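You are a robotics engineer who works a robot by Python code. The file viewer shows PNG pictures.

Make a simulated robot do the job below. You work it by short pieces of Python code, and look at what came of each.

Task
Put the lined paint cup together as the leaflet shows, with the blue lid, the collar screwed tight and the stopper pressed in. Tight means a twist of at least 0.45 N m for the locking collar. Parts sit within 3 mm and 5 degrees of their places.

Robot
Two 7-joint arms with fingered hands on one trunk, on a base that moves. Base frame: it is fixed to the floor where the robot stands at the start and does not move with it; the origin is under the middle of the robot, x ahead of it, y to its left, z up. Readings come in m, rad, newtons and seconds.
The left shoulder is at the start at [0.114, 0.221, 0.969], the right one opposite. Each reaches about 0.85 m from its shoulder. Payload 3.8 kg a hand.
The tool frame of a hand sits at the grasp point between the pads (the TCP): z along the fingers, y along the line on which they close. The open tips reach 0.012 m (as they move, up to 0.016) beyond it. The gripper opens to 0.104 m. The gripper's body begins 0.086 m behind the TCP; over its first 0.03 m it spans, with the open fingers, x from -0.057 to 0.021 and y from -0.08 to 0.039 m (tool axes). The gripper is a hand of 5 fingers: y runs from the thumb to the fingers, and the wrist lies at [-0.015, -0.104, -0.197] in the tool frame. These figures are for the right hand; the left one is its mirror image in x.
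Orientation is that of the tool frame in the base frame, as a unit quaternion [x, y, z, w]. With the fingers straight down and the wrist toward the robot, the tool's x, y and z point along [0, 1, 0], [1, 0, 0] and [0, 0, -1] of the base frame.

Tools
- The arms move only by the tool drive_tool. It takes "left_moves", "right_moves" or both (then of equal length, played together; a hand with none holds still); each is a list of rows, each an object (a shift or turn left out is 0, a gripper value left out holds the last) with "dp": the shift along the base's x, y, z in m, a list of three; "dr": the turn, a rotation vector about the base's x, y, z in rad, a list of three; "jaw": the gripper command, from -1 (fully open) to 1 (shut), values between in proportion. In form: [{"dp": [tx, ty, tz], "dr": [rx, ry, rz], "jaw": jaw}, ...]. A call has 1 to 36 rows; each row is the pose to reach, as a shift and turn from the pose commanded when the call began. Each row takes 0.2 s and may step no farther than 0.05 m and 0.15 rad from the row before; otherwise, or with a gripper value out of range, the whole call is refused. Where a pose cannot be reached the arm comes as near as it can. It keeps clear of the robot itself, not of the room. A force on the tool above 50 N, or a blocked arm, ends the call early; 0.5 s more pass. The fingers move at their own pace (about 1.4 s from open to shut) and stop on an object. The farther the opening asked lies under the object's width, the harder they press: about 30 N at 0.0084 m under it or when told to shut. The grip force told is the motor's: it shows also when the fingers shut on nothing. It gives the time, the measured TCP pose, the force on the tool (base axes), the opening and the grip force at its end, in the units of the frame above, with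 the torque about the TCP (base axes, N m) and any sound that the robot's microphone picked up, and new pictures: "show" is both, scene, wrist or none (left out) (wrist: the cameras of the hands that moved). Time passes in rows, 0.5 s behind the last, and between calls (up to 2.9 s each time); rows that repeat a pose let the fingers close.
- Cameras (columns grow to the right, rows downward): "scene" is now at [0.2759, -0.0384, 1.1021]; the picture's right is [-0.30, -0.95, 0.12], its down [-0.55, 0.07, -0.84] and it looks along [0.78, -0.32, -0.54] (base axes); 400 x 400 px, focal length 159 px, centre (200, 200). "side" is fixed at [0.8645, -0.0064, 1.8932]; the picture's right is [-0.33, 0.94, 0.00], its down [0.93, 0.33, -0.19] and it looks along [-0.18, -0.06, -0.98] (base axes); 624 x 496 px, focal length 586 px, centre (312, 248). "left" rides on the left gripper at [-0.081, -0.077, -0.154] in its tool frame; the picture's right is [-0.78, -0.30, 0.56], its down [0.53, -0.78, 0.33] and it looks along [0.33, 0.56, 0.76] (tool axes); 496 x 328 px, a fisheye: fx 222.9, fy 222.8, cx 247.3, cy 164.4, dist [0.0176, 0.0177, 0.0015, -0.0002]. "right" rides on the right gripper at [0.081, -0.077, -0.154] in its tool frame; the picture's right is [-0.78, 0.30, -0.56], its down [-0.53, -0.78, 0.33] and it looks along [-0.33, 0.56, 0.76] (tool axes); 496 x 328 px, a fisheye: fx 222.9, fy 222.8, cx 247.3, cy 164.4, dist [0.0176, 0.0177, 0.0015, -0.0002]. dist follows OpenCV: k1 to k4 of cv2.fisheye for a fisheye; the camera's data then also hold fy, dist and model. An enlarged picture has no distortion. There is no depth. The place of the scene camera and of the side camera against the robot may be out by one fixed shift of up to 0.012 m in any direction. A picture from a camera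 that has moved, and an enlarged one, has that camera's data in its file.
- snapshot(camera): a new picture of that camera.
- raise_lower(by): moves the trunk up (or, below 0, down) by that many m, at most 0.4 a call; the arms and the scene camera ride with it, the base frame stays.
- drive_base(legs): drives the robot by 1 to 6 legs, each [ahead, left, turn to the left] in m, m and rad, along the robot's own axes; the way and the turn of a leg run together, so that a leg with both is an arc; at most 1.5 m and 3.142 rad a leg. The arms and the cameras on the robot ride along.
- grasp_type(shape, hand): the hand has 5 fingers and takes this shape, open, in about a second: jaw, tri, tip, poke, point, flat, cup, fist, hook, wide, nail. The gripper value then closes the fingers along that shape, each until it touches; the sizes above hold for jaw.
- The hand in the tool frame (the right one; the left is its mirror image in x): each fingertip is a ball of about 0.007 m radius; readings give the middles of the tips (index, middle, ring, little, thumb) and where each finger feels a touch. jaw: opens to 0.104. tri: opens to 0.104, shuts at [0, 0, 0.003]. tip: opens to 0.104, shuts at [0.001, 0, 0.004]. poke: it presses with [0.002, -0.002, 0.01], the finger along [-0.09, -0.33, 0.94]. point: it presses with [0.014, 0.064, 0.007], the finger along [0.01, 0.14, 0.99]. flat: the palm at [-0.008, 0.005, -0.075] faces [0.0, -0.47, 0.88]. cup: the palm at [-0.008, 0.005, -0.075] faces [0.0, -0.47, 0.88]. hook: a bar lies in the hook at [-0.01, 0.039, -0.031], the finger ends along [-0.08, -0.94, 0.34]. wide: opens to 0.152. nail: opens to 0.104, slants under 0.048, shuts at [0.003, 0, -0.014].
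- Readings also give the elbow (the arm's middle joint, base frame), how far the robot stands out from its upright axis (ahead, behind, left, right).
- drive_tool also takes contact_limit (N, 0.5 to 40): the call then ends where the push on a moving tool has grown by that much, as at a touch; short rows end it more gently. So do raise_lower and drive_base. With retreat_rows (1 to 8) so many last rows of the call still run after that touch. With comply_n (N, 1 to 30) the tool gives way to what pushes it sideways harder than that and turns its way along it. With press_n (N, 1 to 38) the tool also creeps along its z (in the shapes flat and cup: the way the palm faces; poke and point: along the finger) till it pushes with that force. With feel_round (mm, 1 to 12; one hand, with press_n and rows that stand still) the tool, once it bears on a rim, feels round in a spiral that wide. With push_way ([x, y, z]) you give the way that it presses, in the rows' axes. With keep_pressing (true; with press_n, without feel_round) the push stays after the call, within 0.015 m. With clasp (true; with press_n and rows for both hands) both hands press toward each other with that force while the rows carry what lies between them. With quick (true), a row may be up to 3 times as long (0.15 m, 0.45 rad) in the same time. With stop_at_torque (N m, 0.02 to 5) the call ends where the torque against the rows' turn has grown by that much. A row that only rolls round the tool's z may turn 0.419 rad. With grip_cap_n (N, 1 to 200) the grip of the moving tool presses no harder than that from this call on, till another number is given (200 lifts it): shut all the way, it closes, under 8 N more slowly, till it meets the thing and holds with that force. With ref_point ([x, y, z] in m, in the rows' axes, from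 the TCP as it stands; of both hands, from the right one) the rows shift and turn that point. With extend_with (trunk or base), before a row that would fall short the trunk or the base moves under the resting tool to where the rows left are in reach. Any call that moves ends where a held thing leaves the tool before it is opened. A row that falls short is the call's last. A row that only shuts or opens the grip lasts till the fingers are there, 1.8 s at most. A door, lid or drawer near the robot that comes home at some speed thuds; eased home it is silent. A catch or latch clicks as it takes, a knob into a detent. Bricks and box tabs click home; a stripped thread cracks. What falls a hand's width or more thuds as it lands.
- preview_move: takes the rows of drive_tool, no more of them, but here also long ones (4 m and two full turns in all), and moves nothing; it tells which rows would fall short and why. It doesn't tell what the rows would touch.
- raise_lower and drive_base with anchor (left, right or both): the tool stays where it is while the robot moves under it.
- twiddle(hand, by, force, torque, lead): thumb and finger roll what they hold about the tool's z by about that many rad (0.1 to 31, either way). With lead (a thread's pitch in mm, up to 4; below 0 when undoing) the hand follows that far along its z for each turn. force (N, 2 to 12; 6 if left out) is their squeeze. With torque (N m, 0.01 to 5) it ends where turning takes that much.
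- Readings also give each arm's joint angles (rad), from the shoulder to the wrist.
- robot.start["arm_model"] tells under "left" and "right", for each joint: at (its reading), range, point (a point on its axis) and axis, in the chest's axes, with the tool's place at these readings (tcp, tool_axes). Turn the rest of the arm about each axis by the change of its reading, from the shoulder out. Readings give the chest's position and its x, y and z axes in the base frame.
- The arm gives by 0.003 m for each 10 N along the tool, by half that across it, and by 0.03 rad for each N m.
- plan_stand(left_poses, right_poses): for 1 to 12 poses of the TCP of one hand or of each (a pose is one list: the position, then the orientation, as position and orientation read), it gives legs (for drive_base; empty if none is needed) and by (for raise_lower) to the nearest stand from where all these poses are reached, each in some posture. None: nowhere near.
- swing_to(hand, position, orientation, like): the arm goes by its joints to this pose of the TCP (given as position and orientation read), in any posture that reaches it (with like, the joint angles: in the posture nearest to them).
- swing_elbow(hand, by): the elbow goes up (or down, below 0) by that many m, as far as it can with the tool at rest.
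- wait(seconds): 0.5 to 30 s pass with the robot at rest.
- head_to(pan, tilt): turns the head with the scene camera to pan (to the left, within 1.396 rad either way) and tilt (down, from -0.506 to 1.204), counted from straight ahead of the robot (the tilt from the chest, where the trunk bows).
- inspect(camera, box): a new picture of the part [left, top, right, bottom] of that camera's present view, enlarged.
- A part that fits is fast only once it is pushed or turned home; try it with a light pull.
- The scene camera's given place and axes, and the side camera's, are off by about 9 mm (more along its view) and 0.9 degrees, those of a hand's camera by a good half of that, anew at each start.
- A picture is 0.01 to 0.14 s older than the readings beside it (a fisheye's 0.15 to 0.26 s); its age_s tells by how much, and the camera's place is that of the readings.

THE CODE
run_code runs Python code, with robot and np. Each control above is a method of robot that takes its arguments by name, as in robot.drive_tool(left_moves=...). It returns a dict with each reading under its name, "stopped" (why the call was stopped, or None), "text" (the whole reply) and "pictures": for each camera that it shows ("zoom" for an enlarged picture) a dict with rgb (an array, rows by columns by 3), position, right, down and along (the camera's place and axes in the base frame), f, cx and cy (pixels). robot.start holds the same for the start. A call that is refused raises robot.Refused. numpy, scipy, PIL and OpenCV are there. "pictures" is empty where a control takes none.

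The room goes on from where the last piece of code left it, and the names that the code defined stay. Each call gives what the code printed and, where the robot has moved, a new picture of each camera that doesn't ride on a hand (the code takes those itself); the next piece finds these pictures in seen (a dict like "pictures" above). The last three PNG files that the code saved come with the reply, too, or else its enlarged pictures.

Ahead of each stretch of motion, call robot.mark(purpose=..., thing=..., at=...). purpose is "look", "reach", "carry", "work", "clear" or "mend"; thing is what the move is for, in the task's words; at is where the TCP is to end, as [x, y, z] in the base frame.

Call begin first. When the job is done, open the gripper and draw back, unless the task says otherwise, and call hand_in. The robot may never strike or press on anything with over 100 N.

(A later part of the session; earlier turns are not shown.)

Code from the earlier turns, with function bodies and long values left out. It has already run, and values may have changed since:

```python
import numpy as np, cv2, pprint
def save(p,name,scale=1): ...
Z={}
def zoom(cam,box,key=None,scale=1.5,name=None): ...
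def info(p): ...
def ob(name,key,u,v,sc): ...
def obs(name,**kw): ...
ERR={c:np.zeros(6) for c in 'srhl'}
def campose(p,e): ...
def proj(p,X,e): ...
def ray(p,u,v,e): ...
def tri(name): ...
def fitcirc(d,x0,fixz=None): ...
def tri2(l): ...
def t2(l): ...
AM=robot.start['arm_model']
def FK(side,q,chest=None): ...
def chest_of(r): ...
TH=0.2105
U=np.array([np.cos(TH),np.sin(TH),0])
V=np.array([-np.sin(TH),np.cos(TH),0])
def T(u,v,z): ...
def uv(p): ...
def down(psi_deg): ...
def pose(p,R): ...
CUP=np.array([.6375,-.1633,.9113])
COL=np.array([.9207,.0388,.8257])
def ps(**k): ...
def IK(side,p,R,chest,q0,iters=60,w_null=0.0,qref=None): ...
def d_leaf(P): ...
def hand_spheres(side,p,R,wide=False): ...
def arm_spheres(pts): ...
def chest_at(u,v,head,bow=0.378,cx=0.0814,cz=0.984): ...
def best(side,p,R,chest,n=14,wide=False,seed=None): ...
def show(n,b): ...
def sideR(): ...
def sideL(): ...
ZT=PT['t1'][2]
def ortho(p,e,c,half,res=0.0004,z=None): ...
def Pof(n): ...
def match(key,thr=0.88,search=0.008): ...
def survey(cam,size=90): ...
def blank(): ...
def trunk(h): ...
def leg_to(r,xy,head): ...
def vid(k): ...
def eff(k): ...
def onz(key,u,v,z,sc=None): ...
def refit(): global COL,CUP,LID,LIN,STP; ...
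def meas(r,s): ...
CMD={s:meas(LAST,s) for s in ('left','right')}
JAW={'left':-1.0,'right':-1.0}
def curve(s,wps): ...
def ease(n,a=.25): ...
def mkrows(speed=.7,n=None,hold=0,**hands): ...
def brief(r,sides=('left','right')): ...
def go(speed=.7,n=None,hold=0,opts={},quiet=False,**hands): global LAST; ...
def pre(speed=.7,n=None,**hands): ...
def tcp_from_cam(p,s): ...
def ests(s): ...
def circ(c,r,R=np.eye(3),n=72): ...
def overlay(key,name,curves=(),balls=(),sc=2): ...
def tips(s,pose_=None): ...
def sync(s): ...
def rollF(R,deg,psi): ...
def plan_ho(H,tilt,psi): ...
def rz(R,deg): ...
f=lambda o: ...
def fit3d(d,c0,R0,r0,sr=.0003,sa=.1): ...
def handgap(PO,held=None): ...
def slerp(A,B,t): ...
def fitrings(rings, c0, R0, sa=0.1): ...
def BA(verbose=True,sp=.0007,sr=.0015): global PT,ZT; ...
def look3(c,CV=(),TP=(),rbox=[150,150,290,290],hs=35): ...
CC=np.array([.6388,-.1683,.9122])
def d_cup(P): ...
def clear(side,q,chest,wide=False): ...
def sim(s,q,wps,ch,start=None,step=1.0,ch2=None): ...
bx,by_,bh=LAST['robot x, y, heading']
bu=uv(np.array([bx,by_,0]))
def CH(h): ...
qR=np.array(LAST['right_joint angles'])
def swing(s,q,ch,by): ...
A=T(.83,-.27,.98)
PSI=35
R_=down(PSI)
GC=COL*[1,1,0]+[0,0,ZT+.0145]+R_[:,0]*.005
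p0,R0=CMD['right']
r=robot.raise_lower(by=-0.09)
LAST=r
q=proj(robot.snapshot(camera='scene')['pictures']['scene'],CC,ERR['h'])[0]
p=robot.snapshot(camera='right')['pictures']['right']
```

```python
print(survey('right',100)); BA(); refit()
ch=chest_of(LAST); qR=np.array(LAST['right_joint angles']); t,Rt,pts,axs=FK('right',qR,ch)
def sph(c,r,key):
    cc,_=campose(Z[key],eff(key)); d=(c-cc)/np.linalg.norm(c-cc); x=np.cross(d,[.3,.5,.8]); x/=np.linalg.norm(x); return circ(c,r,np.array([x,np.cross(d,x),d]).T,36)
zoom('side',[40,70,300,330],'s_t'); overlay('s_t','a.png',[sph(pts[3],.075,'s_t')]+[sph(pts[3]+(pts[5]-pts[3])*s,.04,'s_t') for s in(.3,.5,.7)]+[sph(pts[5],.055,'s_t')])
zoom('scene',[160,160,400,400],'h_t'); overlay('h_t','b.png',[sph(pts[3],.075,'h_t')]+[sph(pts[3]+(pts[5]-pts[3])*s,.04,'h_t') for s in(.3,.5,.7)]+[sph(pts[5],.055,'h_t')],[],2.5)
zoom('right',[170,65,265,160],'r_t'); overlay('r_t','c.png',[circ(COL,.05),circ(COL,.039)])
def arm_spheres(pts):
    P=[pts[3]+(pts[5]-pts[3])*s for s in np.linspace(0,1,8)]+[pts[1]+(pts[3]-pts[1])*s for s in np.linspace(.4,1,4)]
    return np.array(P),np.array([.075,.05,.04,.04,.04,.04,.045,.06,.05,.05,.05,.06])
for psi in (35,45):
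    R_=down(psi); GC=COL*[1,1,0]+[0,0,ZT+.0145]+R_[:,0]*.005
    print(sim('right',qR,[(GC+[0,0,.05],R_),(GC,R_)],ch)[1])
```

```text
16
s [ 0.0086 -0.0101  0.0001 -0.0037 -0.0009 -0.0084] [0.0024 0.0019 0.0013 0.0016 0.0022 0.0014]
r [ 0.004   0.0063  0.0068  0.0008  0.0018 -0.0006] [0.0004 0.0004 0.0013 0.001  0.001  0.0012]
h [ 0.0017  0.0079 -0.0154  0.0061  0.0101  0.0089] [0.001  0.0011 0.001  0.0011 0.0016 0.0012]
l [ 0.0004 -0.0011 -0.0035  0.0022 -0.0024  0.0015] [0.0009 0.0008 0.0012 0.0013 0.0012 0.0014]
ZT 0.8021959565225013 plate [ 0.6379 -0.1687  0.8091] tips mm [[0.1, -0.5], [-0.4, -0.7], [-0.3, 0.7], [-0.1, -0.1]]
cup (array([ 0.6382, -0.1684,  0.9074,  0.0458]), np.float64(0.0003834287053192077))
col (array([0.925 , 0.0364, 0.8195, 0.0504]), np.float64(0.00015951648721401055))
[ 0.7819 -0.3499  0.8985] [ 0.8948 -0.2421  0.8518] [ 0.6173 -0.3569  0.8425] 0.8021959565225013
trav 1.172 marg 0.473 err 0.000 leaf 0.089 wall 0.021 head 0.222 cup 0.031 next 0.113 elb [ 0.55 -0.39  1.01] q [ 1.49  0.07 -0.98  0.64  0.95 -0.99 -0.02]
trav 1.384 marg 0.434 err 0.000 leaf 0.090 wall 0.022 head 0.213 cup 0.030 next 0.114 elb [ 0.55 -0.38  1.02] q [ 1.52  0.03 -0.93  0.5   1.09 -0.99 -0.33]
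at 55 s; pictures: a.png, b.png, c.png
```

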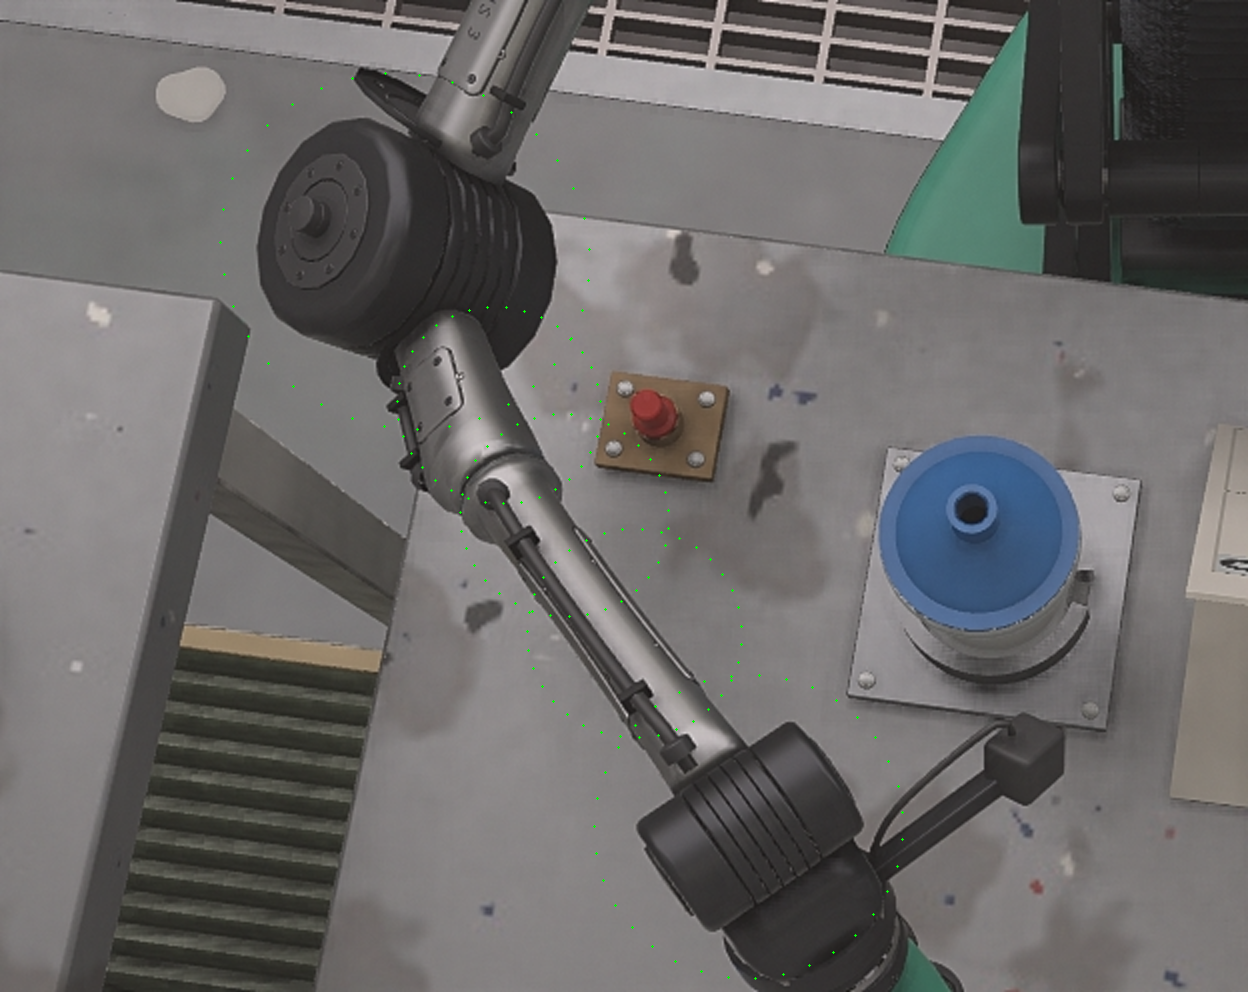

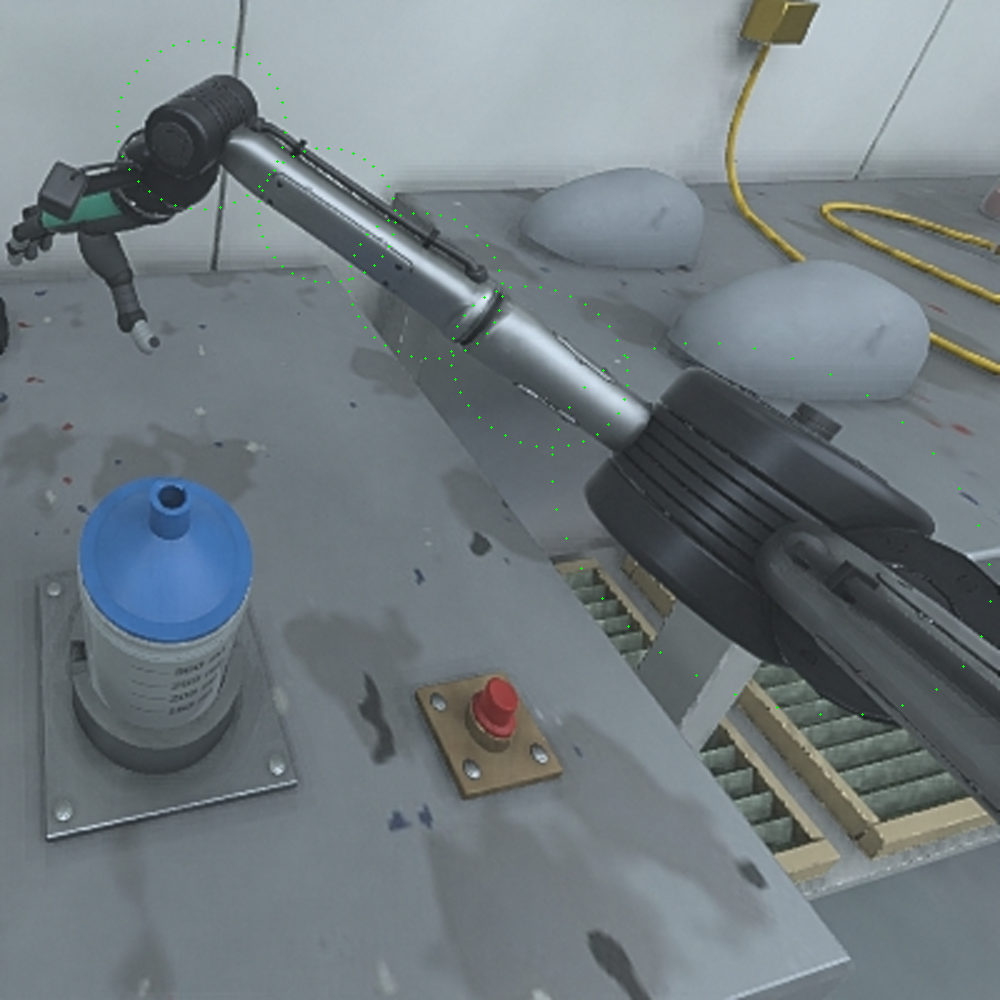

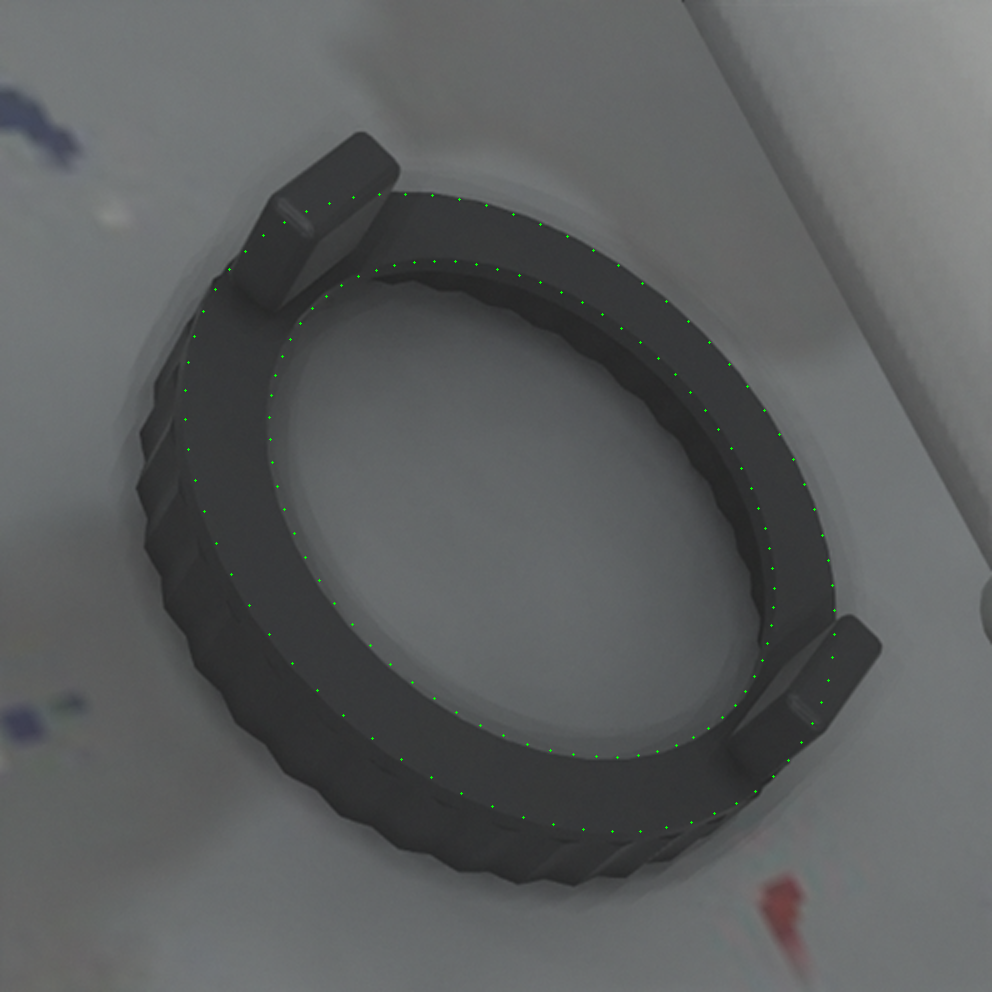

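```python
R_=down(35); GC=COL*[1,1,0]+[0,0,ZT+.0145]+R_[:,0]*.005
W=dict(right=[(GC+T(-.015,-.02,.058),R_,-0.6),(GC+[0,0,.032],R_,-0.6)])
rows,_=mkrows(.5,None,0,**W); t=robot.preview_move(**rows)['text']; print(t)
if t.startswith('every row'):
    robot.mark(purpose="reach",thing="locking collar",at=[float(a) for a in GC])
    r=go(speed=.5,**W); cR=ests('right'); TP=tips('right',cR)
    print('collar in tool',(COL-cR[0])@cR[1], 'tips uv',[np.round(uv(t),3) for t in TP])
    CV=[circ(COL,.05),circ(COL,.039)]
    zoom('right',[140,105,330,295],'r_t'); overlay('r_t','a.png',CV,TP)
    zoom('side',[250,350,390,462],'s_t'); overlay('s_t','b.png',CV,TP)
```

```text
every row is in reach
right fingertips at the last pose, as now bent (base frame): [[0.974, 0.104, 0.861], [0.987, 0.092, 0.859], [0.999, 0.081, 0.863], [1.007, 0.064, 0.882], [0.865, -0.023, 0.861]]
right err mm [ 2.5 -1.6 -2. ] rot [ 0.     0.    -0.002]
t 56.9 stopped: None
   right_position: [0.9238, 0.0382, 0.8467]
   right_orientation: [0.367, 0.93, 0.0, 0.0]
   right_force: [0.2, 0.2, -0.4]
   right_wrist_torque: [0.01, 0.0, 0.02]
   right_gripper_width: 0.1229
   right_grip_force: 0.0
   right_shape: wide
   right_fingertips: [[0.0055, 0.0671, -0.0015], [-0.0107, 0.0678, -0.0008], [-0.0269, 0.0691, -0.0051], [-0.0427, 0.066, -0.0251], [0.0002, -0.0684, -0.0042]]
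   right_joint angles: [1.525, 0.08, -0.949, 0.665, 0.937, -1.054, -0.01]
   right_elbow: [0.621, -0.2694, 1.0182]
   right joints allow a turn about the tool's z of: [0.873, -0.175]
   chest position: [0.2381, -0.1749, 1.0882]
cmd [0.9213 0.0398 0.8487] read [0.9238 0.0382 0.8467] fk [0.9235 0.0393 0.8464] cam [0.9242 0.0385 0.8468]
rot vs cmd [ 0.      0.     -0.0023] [-0.0007 -0.001  -0.0015] [-0.0011 -0.0017  0.0001]
collar in tool [-0.002  -0.001   0.0273] tips uv [array([ 0.964, -0.112,  0.848]), array([ 0.974, -0.125,  0.848]), array([ 0.984, -0.138,  0.852]), array([ 0.99 , -0.153,  0.872]), array([ 0.856, -0.195,  0.851])]
at 57 s; pictures: scene, side, a.png, b.png
```

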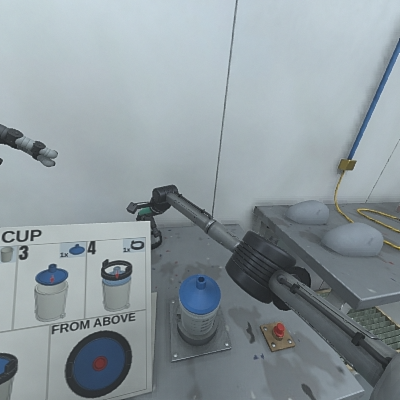

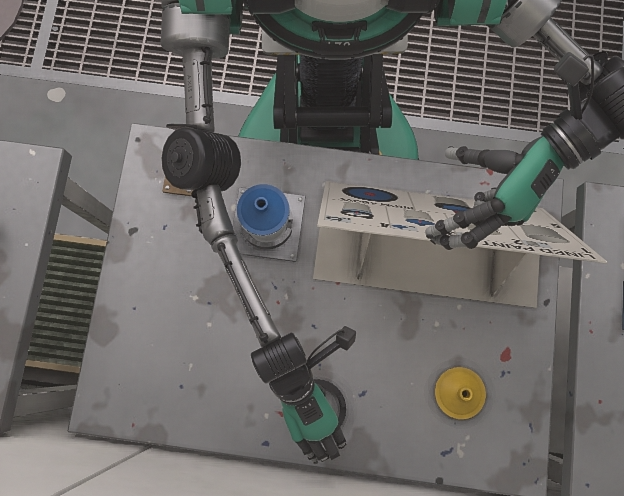

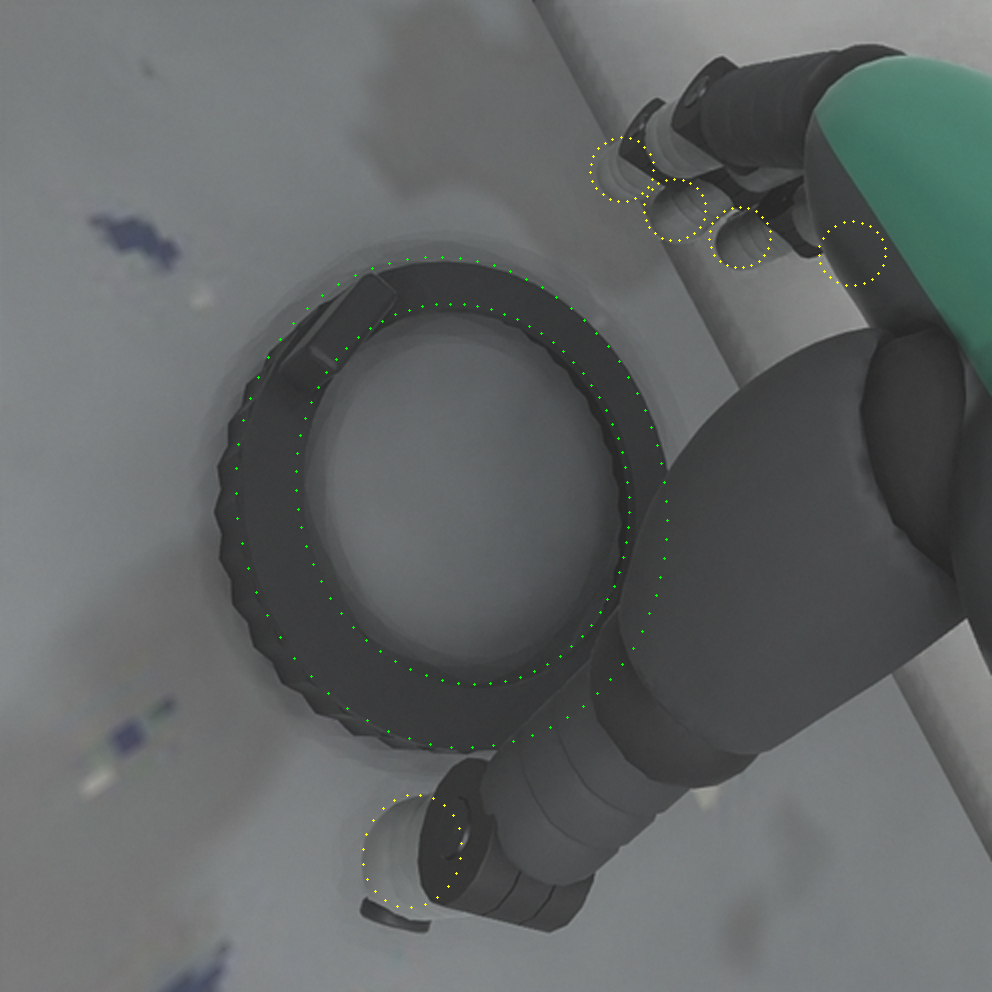

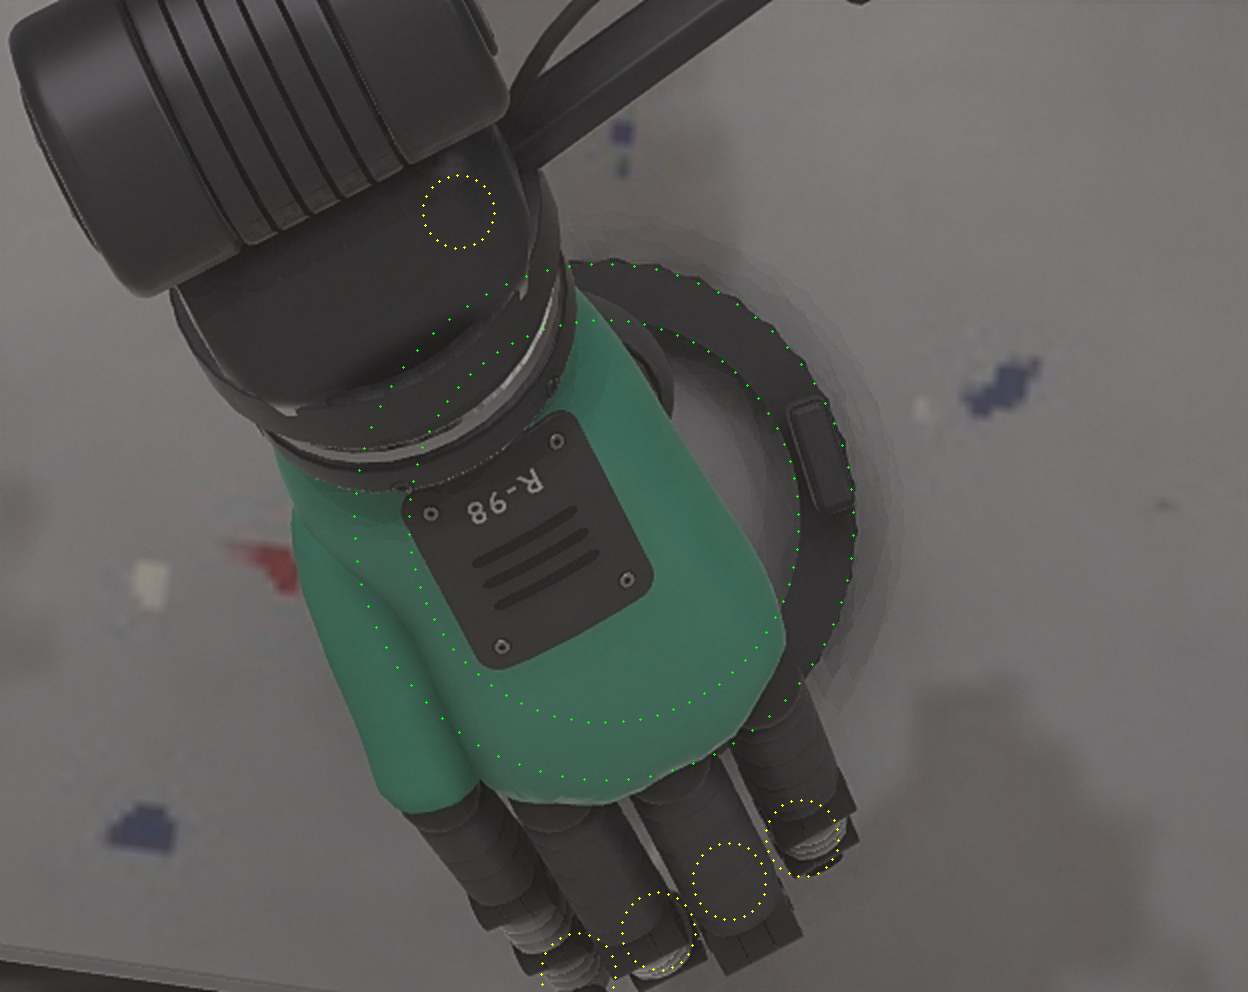

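```python
sync('right')
GC=COL*[1,1,0]+[0,0,ZT+.0132]+R_[:,0]*.0035-R_[:,1]*.0005
robot.mark(purpose="reach",thing="locking collar",at=[float(a) for a in GC])
r=go(right=[(GC,R_,-0.52)],n=4,quiet=True); print(r['right_force'],r['right_position'],r.get('right_touch'))
r=go(right=[(GC,R_,1.0)],n=1,hold=1,opts=dict(grip_cap_n=18))
cR=ests('right'); TP=tips('right',cR)
zoom('right',[140,105,330,295],'r_t'); overlay('r_t','a.png',CV,TP)
zoom('side',[250,350,390,462],'s_t'); overlay('s_t','b.png',CV,TP)
```

```text
right err mm [-1.7 -0.6 -1.2] rot [-0.003 -0.001 -0.002]
[-1.0, -0.3, -0.4] [0.9204, 0.0378, 0.8142] None
right err mm [-0.8 -0.   0.2] rot [-0.002  0.001 -0.002]
t 59.5 stopped: None
   right_position: [0.9213, 0.0384, 0.8156]
   right_orientation: [0.367, 0.93, -0.001, 0.0]
   right_force: [-0.5, 0.3, 2.3]
   right_mean force: [-0.11, -0.22, 0.64]
   right_wrist_torque: [-0.07, 0.12, 0.01]
   right_gripper_width: 0.0965
   right_grip_force: 17.9
   right_shape: wide
   right_fingertips: [[0.0068, 0.056, 0.0043], [-0.0112, 0.0561, 0.0033], [-0.028, 0.0523, 0.0], [-0.0417, 0.0498, -0.0149], [-0.0002, -0.0551, 0.0028]]
   right_touch: [[0.0053, 0.0506, -0.0023], [-0.0112, 0.0504, 0.0038], [-0.0264, 0.0468, 0.0], -, [0.0014, -0.0477, -0.0011]]
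   right_joint angles: [1.478, 0.075, -0.953, 0.653, 0.922, -1.005, -0.017]
   right_elbow: [0.6129, -0.2667, 1.0063]
   right joints allow a turn about the tool's z of: [0.873, -0.175]
   chest position: [0.2376, -0.1751, 1.0883]
cmd [0.9221 0.0384 0.8154] read [0.9213 0.0384 0.8156] fk [0.9209 0.0388 0.816 ] cam [0.9216 0.0397 0.8171]
rot vs cmd [-0.0019  0.0007 -0.0023] [-0.0015  0.0001 -0.0014] [-0.0037  0.0009  0.0002]
at 60 s; pictures: scene, side, a.png, b.png
```

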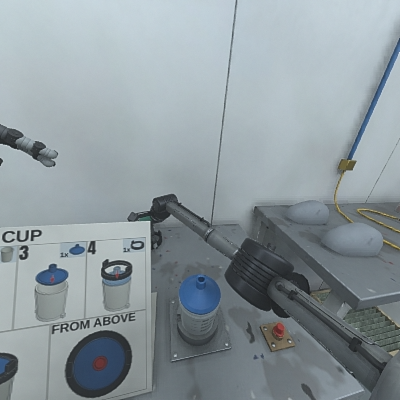

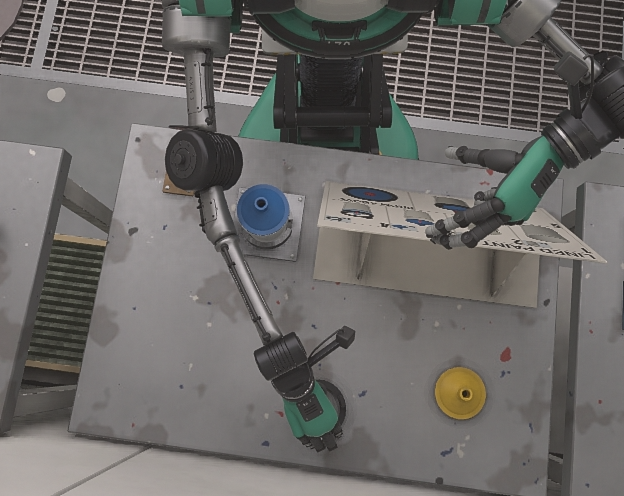

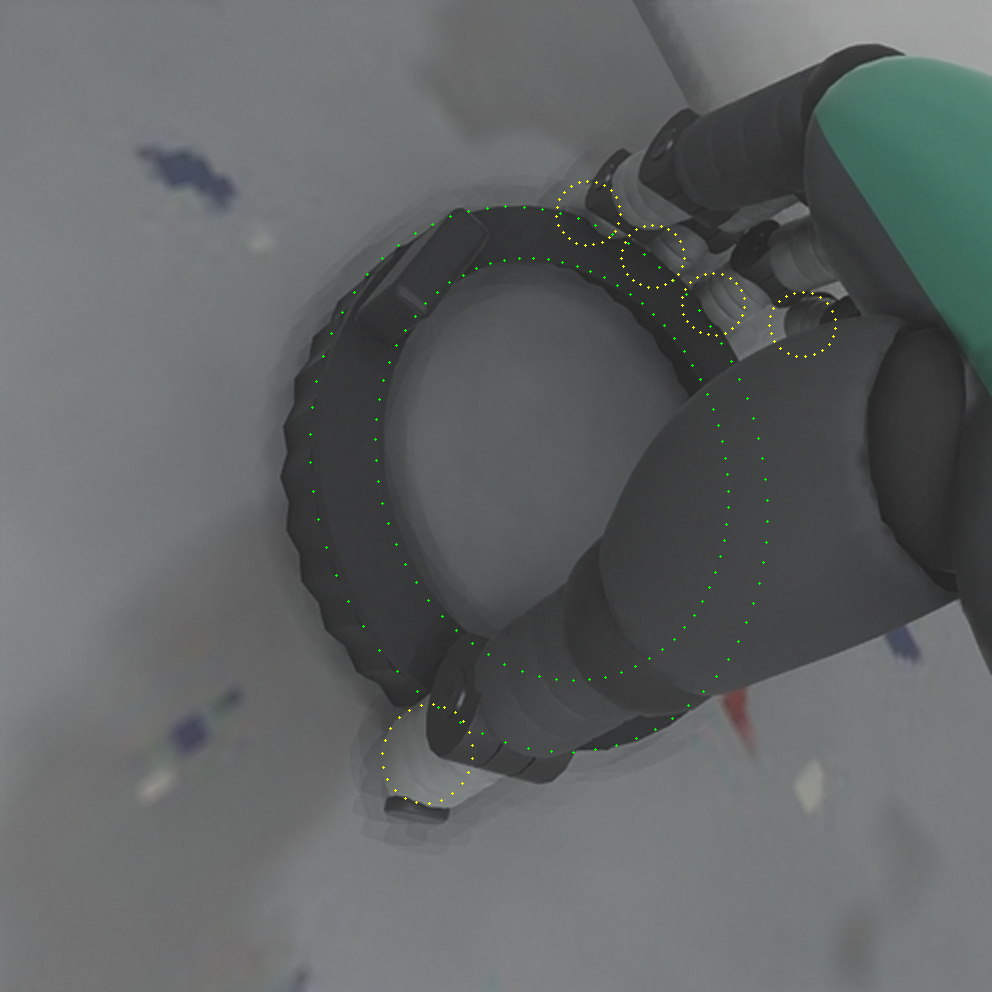

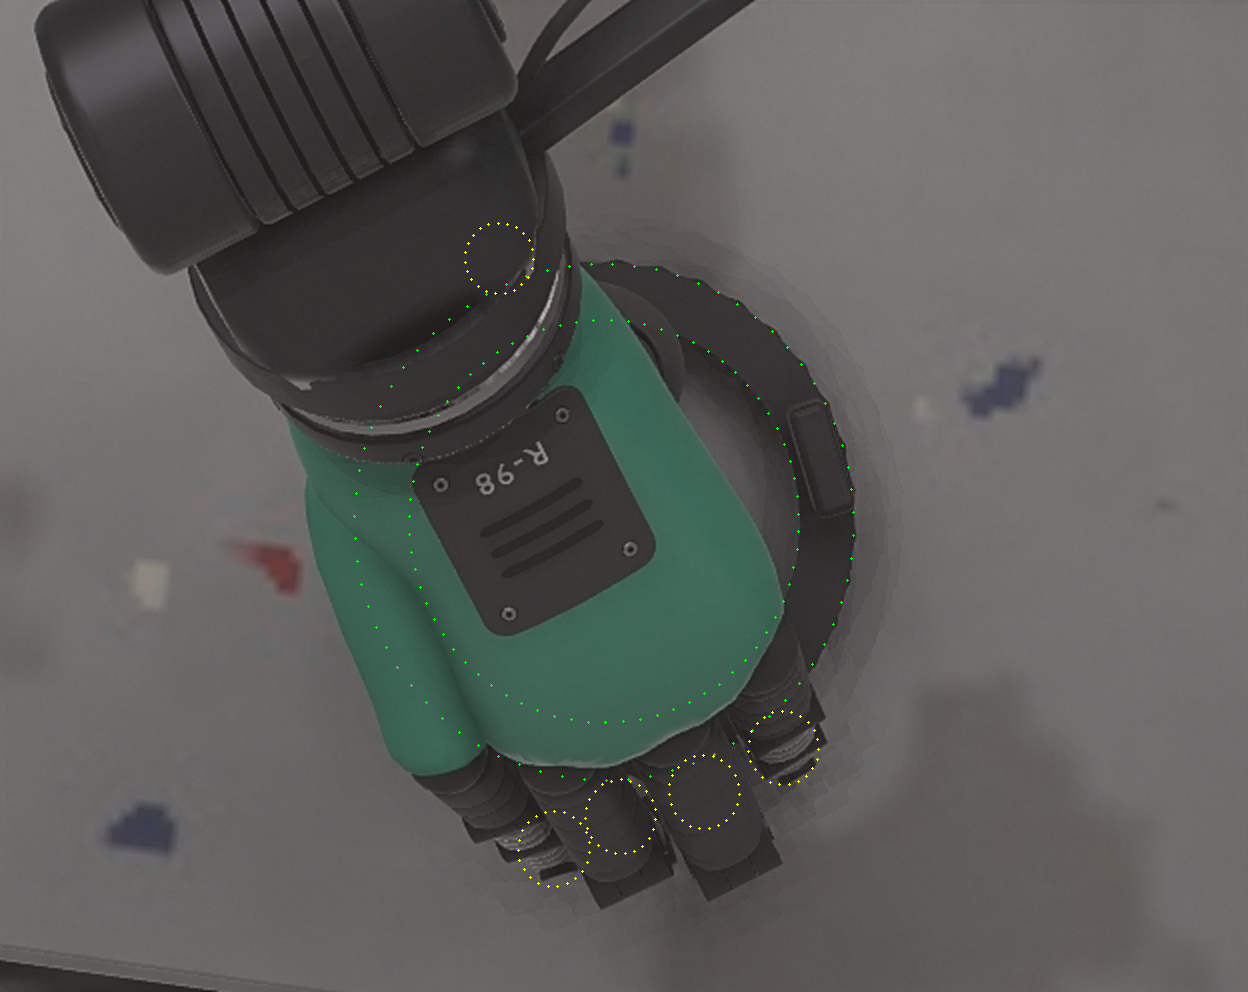

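```python
sync('right'); p0,R0=CMD['right']; print('collar in tool',(COL-p0)@R0)
B=T(.79,-.31,.865); RB=down(65)
W=dict(right=[(p0+[0,0,.025],R_),(B,RB)])
print(sim('right',np.array(LAST['right_joint angles']),W['right'],chest_of(LAST))[1])
rows,_=mkrows(.5,None,0,**W); t=robot.preview_move(**rows)['text']; print(t.split('\n')[0])
if t.startswith('every row'):
    robot.mark(purpose="carry",thing="locking collar",at=[float(CC[0]),float(CC[1]),0.915])
    r=go(speed=.55,**W)
    if not r['stopped'] and r['right_gripper_width']>.09:
        r=robot.raise_lower(by=0.14); LAST=r; brief(r,('right',)); sync('left'); cR=sync('right'); TP=tips('right',cR)
        cc=cR[0]+cR[1]@[-.004,0,-.0035]; CV=[circ(cc,.05,cR[1]),circ(cc,.039,cR[1])]
        look3(cc,CV,TP,rbox=[140,105,330,295])
```

```text
collar in tool [-0.0045  0.0005 -0.0031]
trav 1.398 marg 0.487 err 0.000 leaf 0.094 wall 0.021 head 0.226 cup 0.038 next 0.030 elb [ 0.49 -0.58  0.97] q [ 1.19  0.72 -0.73  1.5   1.36 -1.34 -0.47]
every row is in reach
right err mm [ 1.   0.9 -1.9] rot [0.004 0.002 0.007]
t 62.2 stopped: None
   right_position: [0.8383, -0.1372, 0.8631]
   right_orientation: [0.109, 0.994, 0.002, -0.001]
   right_force: [0.8, 0.5, -1.0]
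   right_wrist_torque: [0.0, -0.02, 0.0]
   right_gripper_width: 0.0968
   right_grip_force: 18.0
   right_shape: wide
   right_fingertips: [[0.0067, 0.0549, 0.0036], [-0.0112, 0.0549, 0.0041], [-0.0276, 0.0514, 0.0002], [-0.043, 0.0493, -0.0148], [-0.0014, -0.0555, 0.0028]]
   right_touch: [[0.0052, 0.0487, -0.0014], [-0.0107, 0.05, 0.0041], [-0.0266, 0.0467, 0.0006], -, [-0.0008, -0.049, -0.0004]]
   right_joint angles: [1.189, 0.721, -0.737, 1.496, 1.375, -1.323, -0.482]
   right_elbow: [0.6057, -0.4637, 0.9667]
   right joints allow a turn about the tool's z of: [3.316, -1.396]
   chest position: [0.2382, -0.175, 1.0881]
t 64.6 stopped: None
   right_position: [0.8371, -0.1381, 1.0022]
   right_orientation: [0.109, 0.994, 0.001, -0.001]
   right_force: [0.9, 0.0, -0.5]
   right_wrist_torque: [-0.01, -0.02, -0.02]
   right_gripper_width: 0.0967
   right_grip_force: 18.2
   right_shape: wide
   right_fingertips: [[0.0067, 0.0549, 0.0036], [-0.0112, 0.0549, 0.0041], [-0.0276, 0.0503, 0.0004], [-0.043, 0.0493, -0.0148], [-0.0014, -0.0555, 0.0028]]
   right_touch: [[0.0042, 0.0489, -0.0007], [-0.0112, 0.0487, 0.0039], [-0.0255, 0.0458, -0.0004], -, [-0.0013, -0.0496, 0.0006]]
   right_joint angles: [1.038, 0.508, -0.583, 1.243, 1.21, -1.412, -0.632]
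   right_elbow: [0.5678, -0.4234, 1.1033]
   chest position: [0.1963, -0.1909, 1.2314]
at 65 s; pictures: scene, side, a.png, c.png, b.png
```

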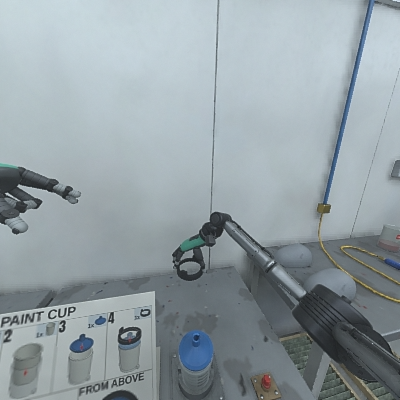

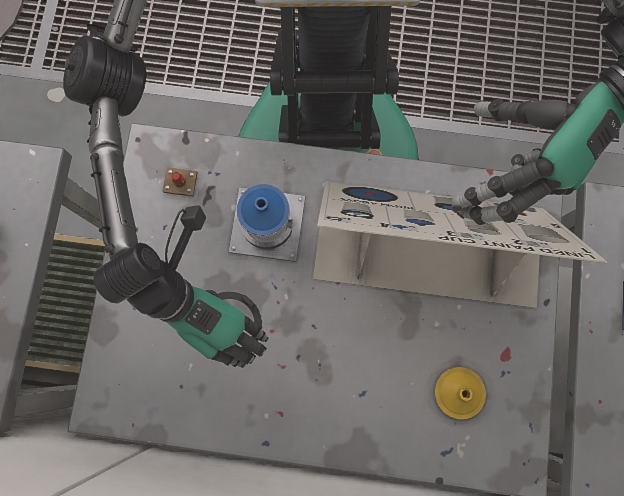

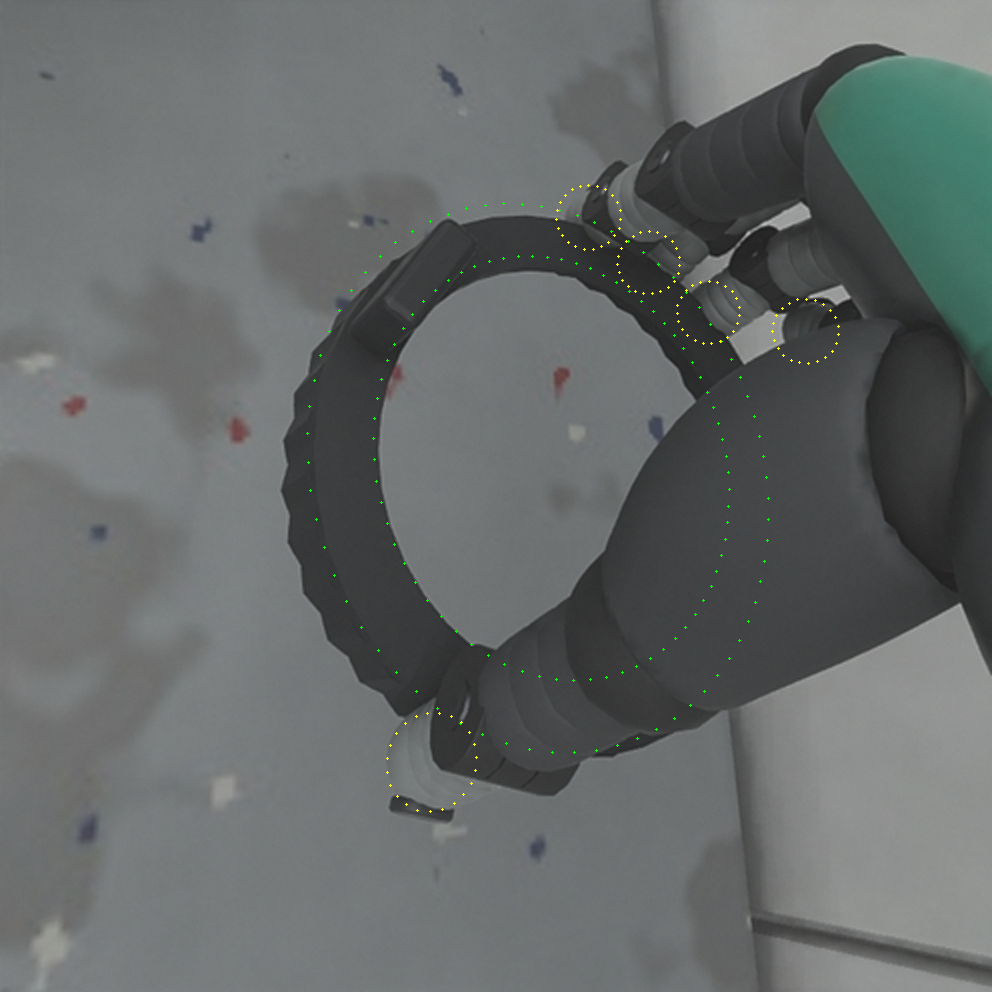

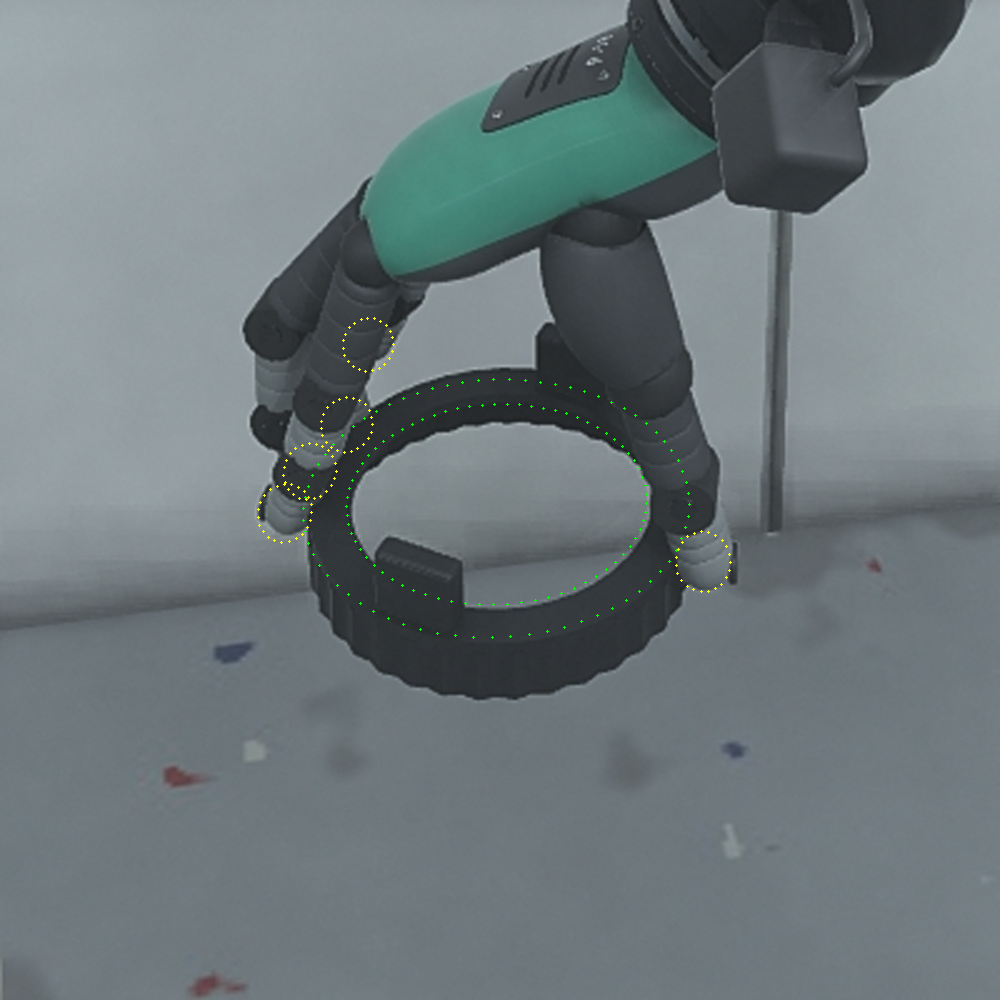

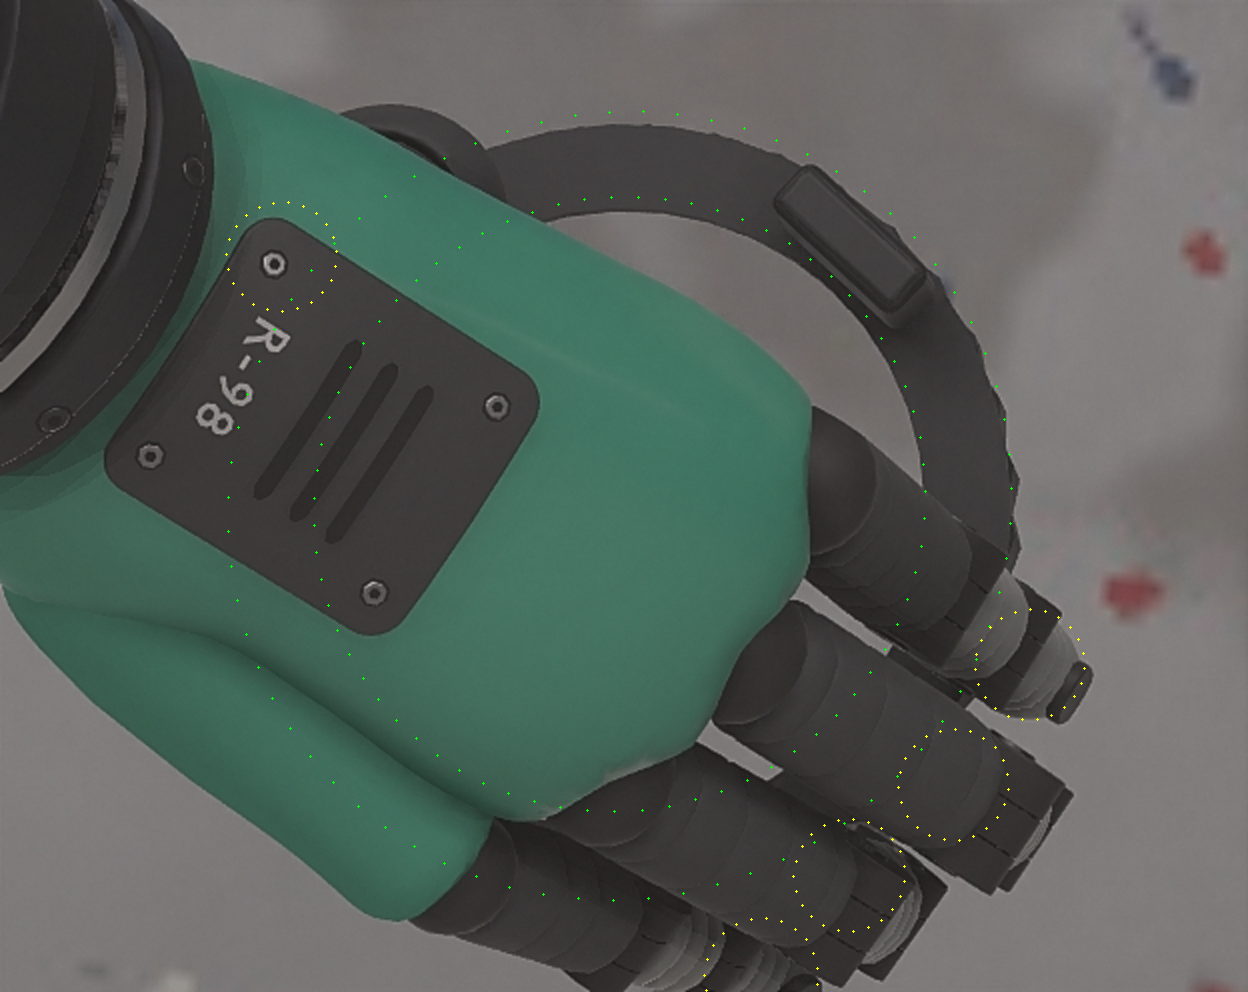

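```python
Z['r_c1']=Z['r_t'];Z['h_c1']=Z['h_t'];Z['s_c1']=Z['s_t']
print(survey('right',100),survey('scene',68)); BA(); 
cc,cRm=fitrings([(0,.0499,{'r_c1':[(525,216),(742,362),(315,450)],'h_c1':[(500,367),(500,639),(308,515)],'s_c1':[(630,124),(1007,440)]}),
 (0,.0391,{'r_c1':[(530,271),(379,460),(470,645)],'h_c1':[(500,609),(350,510),(651,505)],'s_c1':[(630,211),(923,470)]}),
 (.0175,.0505,{'r_c1':[(283,470),(388,705)],'h_c1':[(500,699)]})],cc,cR[1])
print('in tool',(cc-cR[0])@cR[1],cRm[:,2]@cR[1])
lc2,lR2=fitrings([(0,.0452,{'s_lid2':[(302,445),(620,143),(922,430),(610,744)]}),(-.0385,.011,{'s_lid2':[(512,372),(590,294),(668,370),(590,446)]})],CC,down(0),sa=.003)
print(onz('s_lid2',590,370,.9507),onz('s_lid2',612,443,.9122),CUP)
q=proj(robot.snapshot(camera='scene')['pictures']['scene'],CC,ERR['h'])[0]; zoom('scene',[q[0]-34,q[1]-34,q[0]+34,q[1]+34],'h_lid2'); 
c_=np.r_[onz('s_lid2',612,443,.9122)[:2],.9122]
overlay('h_lid2','c.png',[circ(c_,.0452),circ(c_+[0,0,.0385],.011,n=24)],[],2.5)
overlay('r_c1','a.png',[circ(cc,.0499,cRm),circ(cc,.0391,cRm),circ(cc+cRm[:,2]*.0175,.0505,cRm)])
overlay('h_c1','b.png',[circ(cc,.0499,cRm),circ(cc,.0391,cRm),circ(cc+cRm[:,2]*.0175,.0505,cRm)],[],2.5)
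```

```text
18 23
s [ 0.0089 -0.0092  0.0001 -0.0033 -0.0012 -0.0081] [0.0024 0.0019 0.0013 0.0016 0.0022 0.0014]
r [ 0.0039  0.0061  0.0069  0.0006  0.0022 -0.0005] [0.0004 0.0004 0.0011 0.001  0.0009 0.0012]
h [ 0.0012  0.0079 -0.0153  0.006   0.0104  0.0089] [0.0009 0.001  0.0009 0.001  0.0015 0.0011]
l [ 0.0002 -0.0011 -0.003   0.0024 -0.0021  0.0016] [0.0008 0.0007 0.0011 0.0013 0.0012 0.0014]
ZT 0.8017790048629871 plate [ 0.6383 -0.1685  0.8087] tips mm [[0.2, -0.3], [-0.4, -0.5], [-0.3, 1.0], [-0.0, 0.1]]
fit [ 0.8428 -0.1385  1.0053] axis [ 0.0554  0.0004 -0.9985] res mm [-0.1  0.1 -0.5 -0.3  0.7 -0.1  0.1 -0.7  0.8 -0.5 -0.4 -0.4 -0.2 -0.3  0.6 -0.4 -0.   0.1  0.5]
in tool [-0.0056  0.0004 -0.0035] [-0.0551  0.0117  0.9984]
fit [ 0.6385 -0.1677  0.9165] axis [ 0.0002  0.     -1.    ] res mm [-0.   0.1  0.  -0.1  0.1 -0.1  0.   0. ]
[ 0.6375 -0.1685  0.9507] [ 0.6379 -0.1684  0.9122] [ 0.6382 -0.1684  0.9074]
at 65 s; pictures: c.png, a.png, b.png
```

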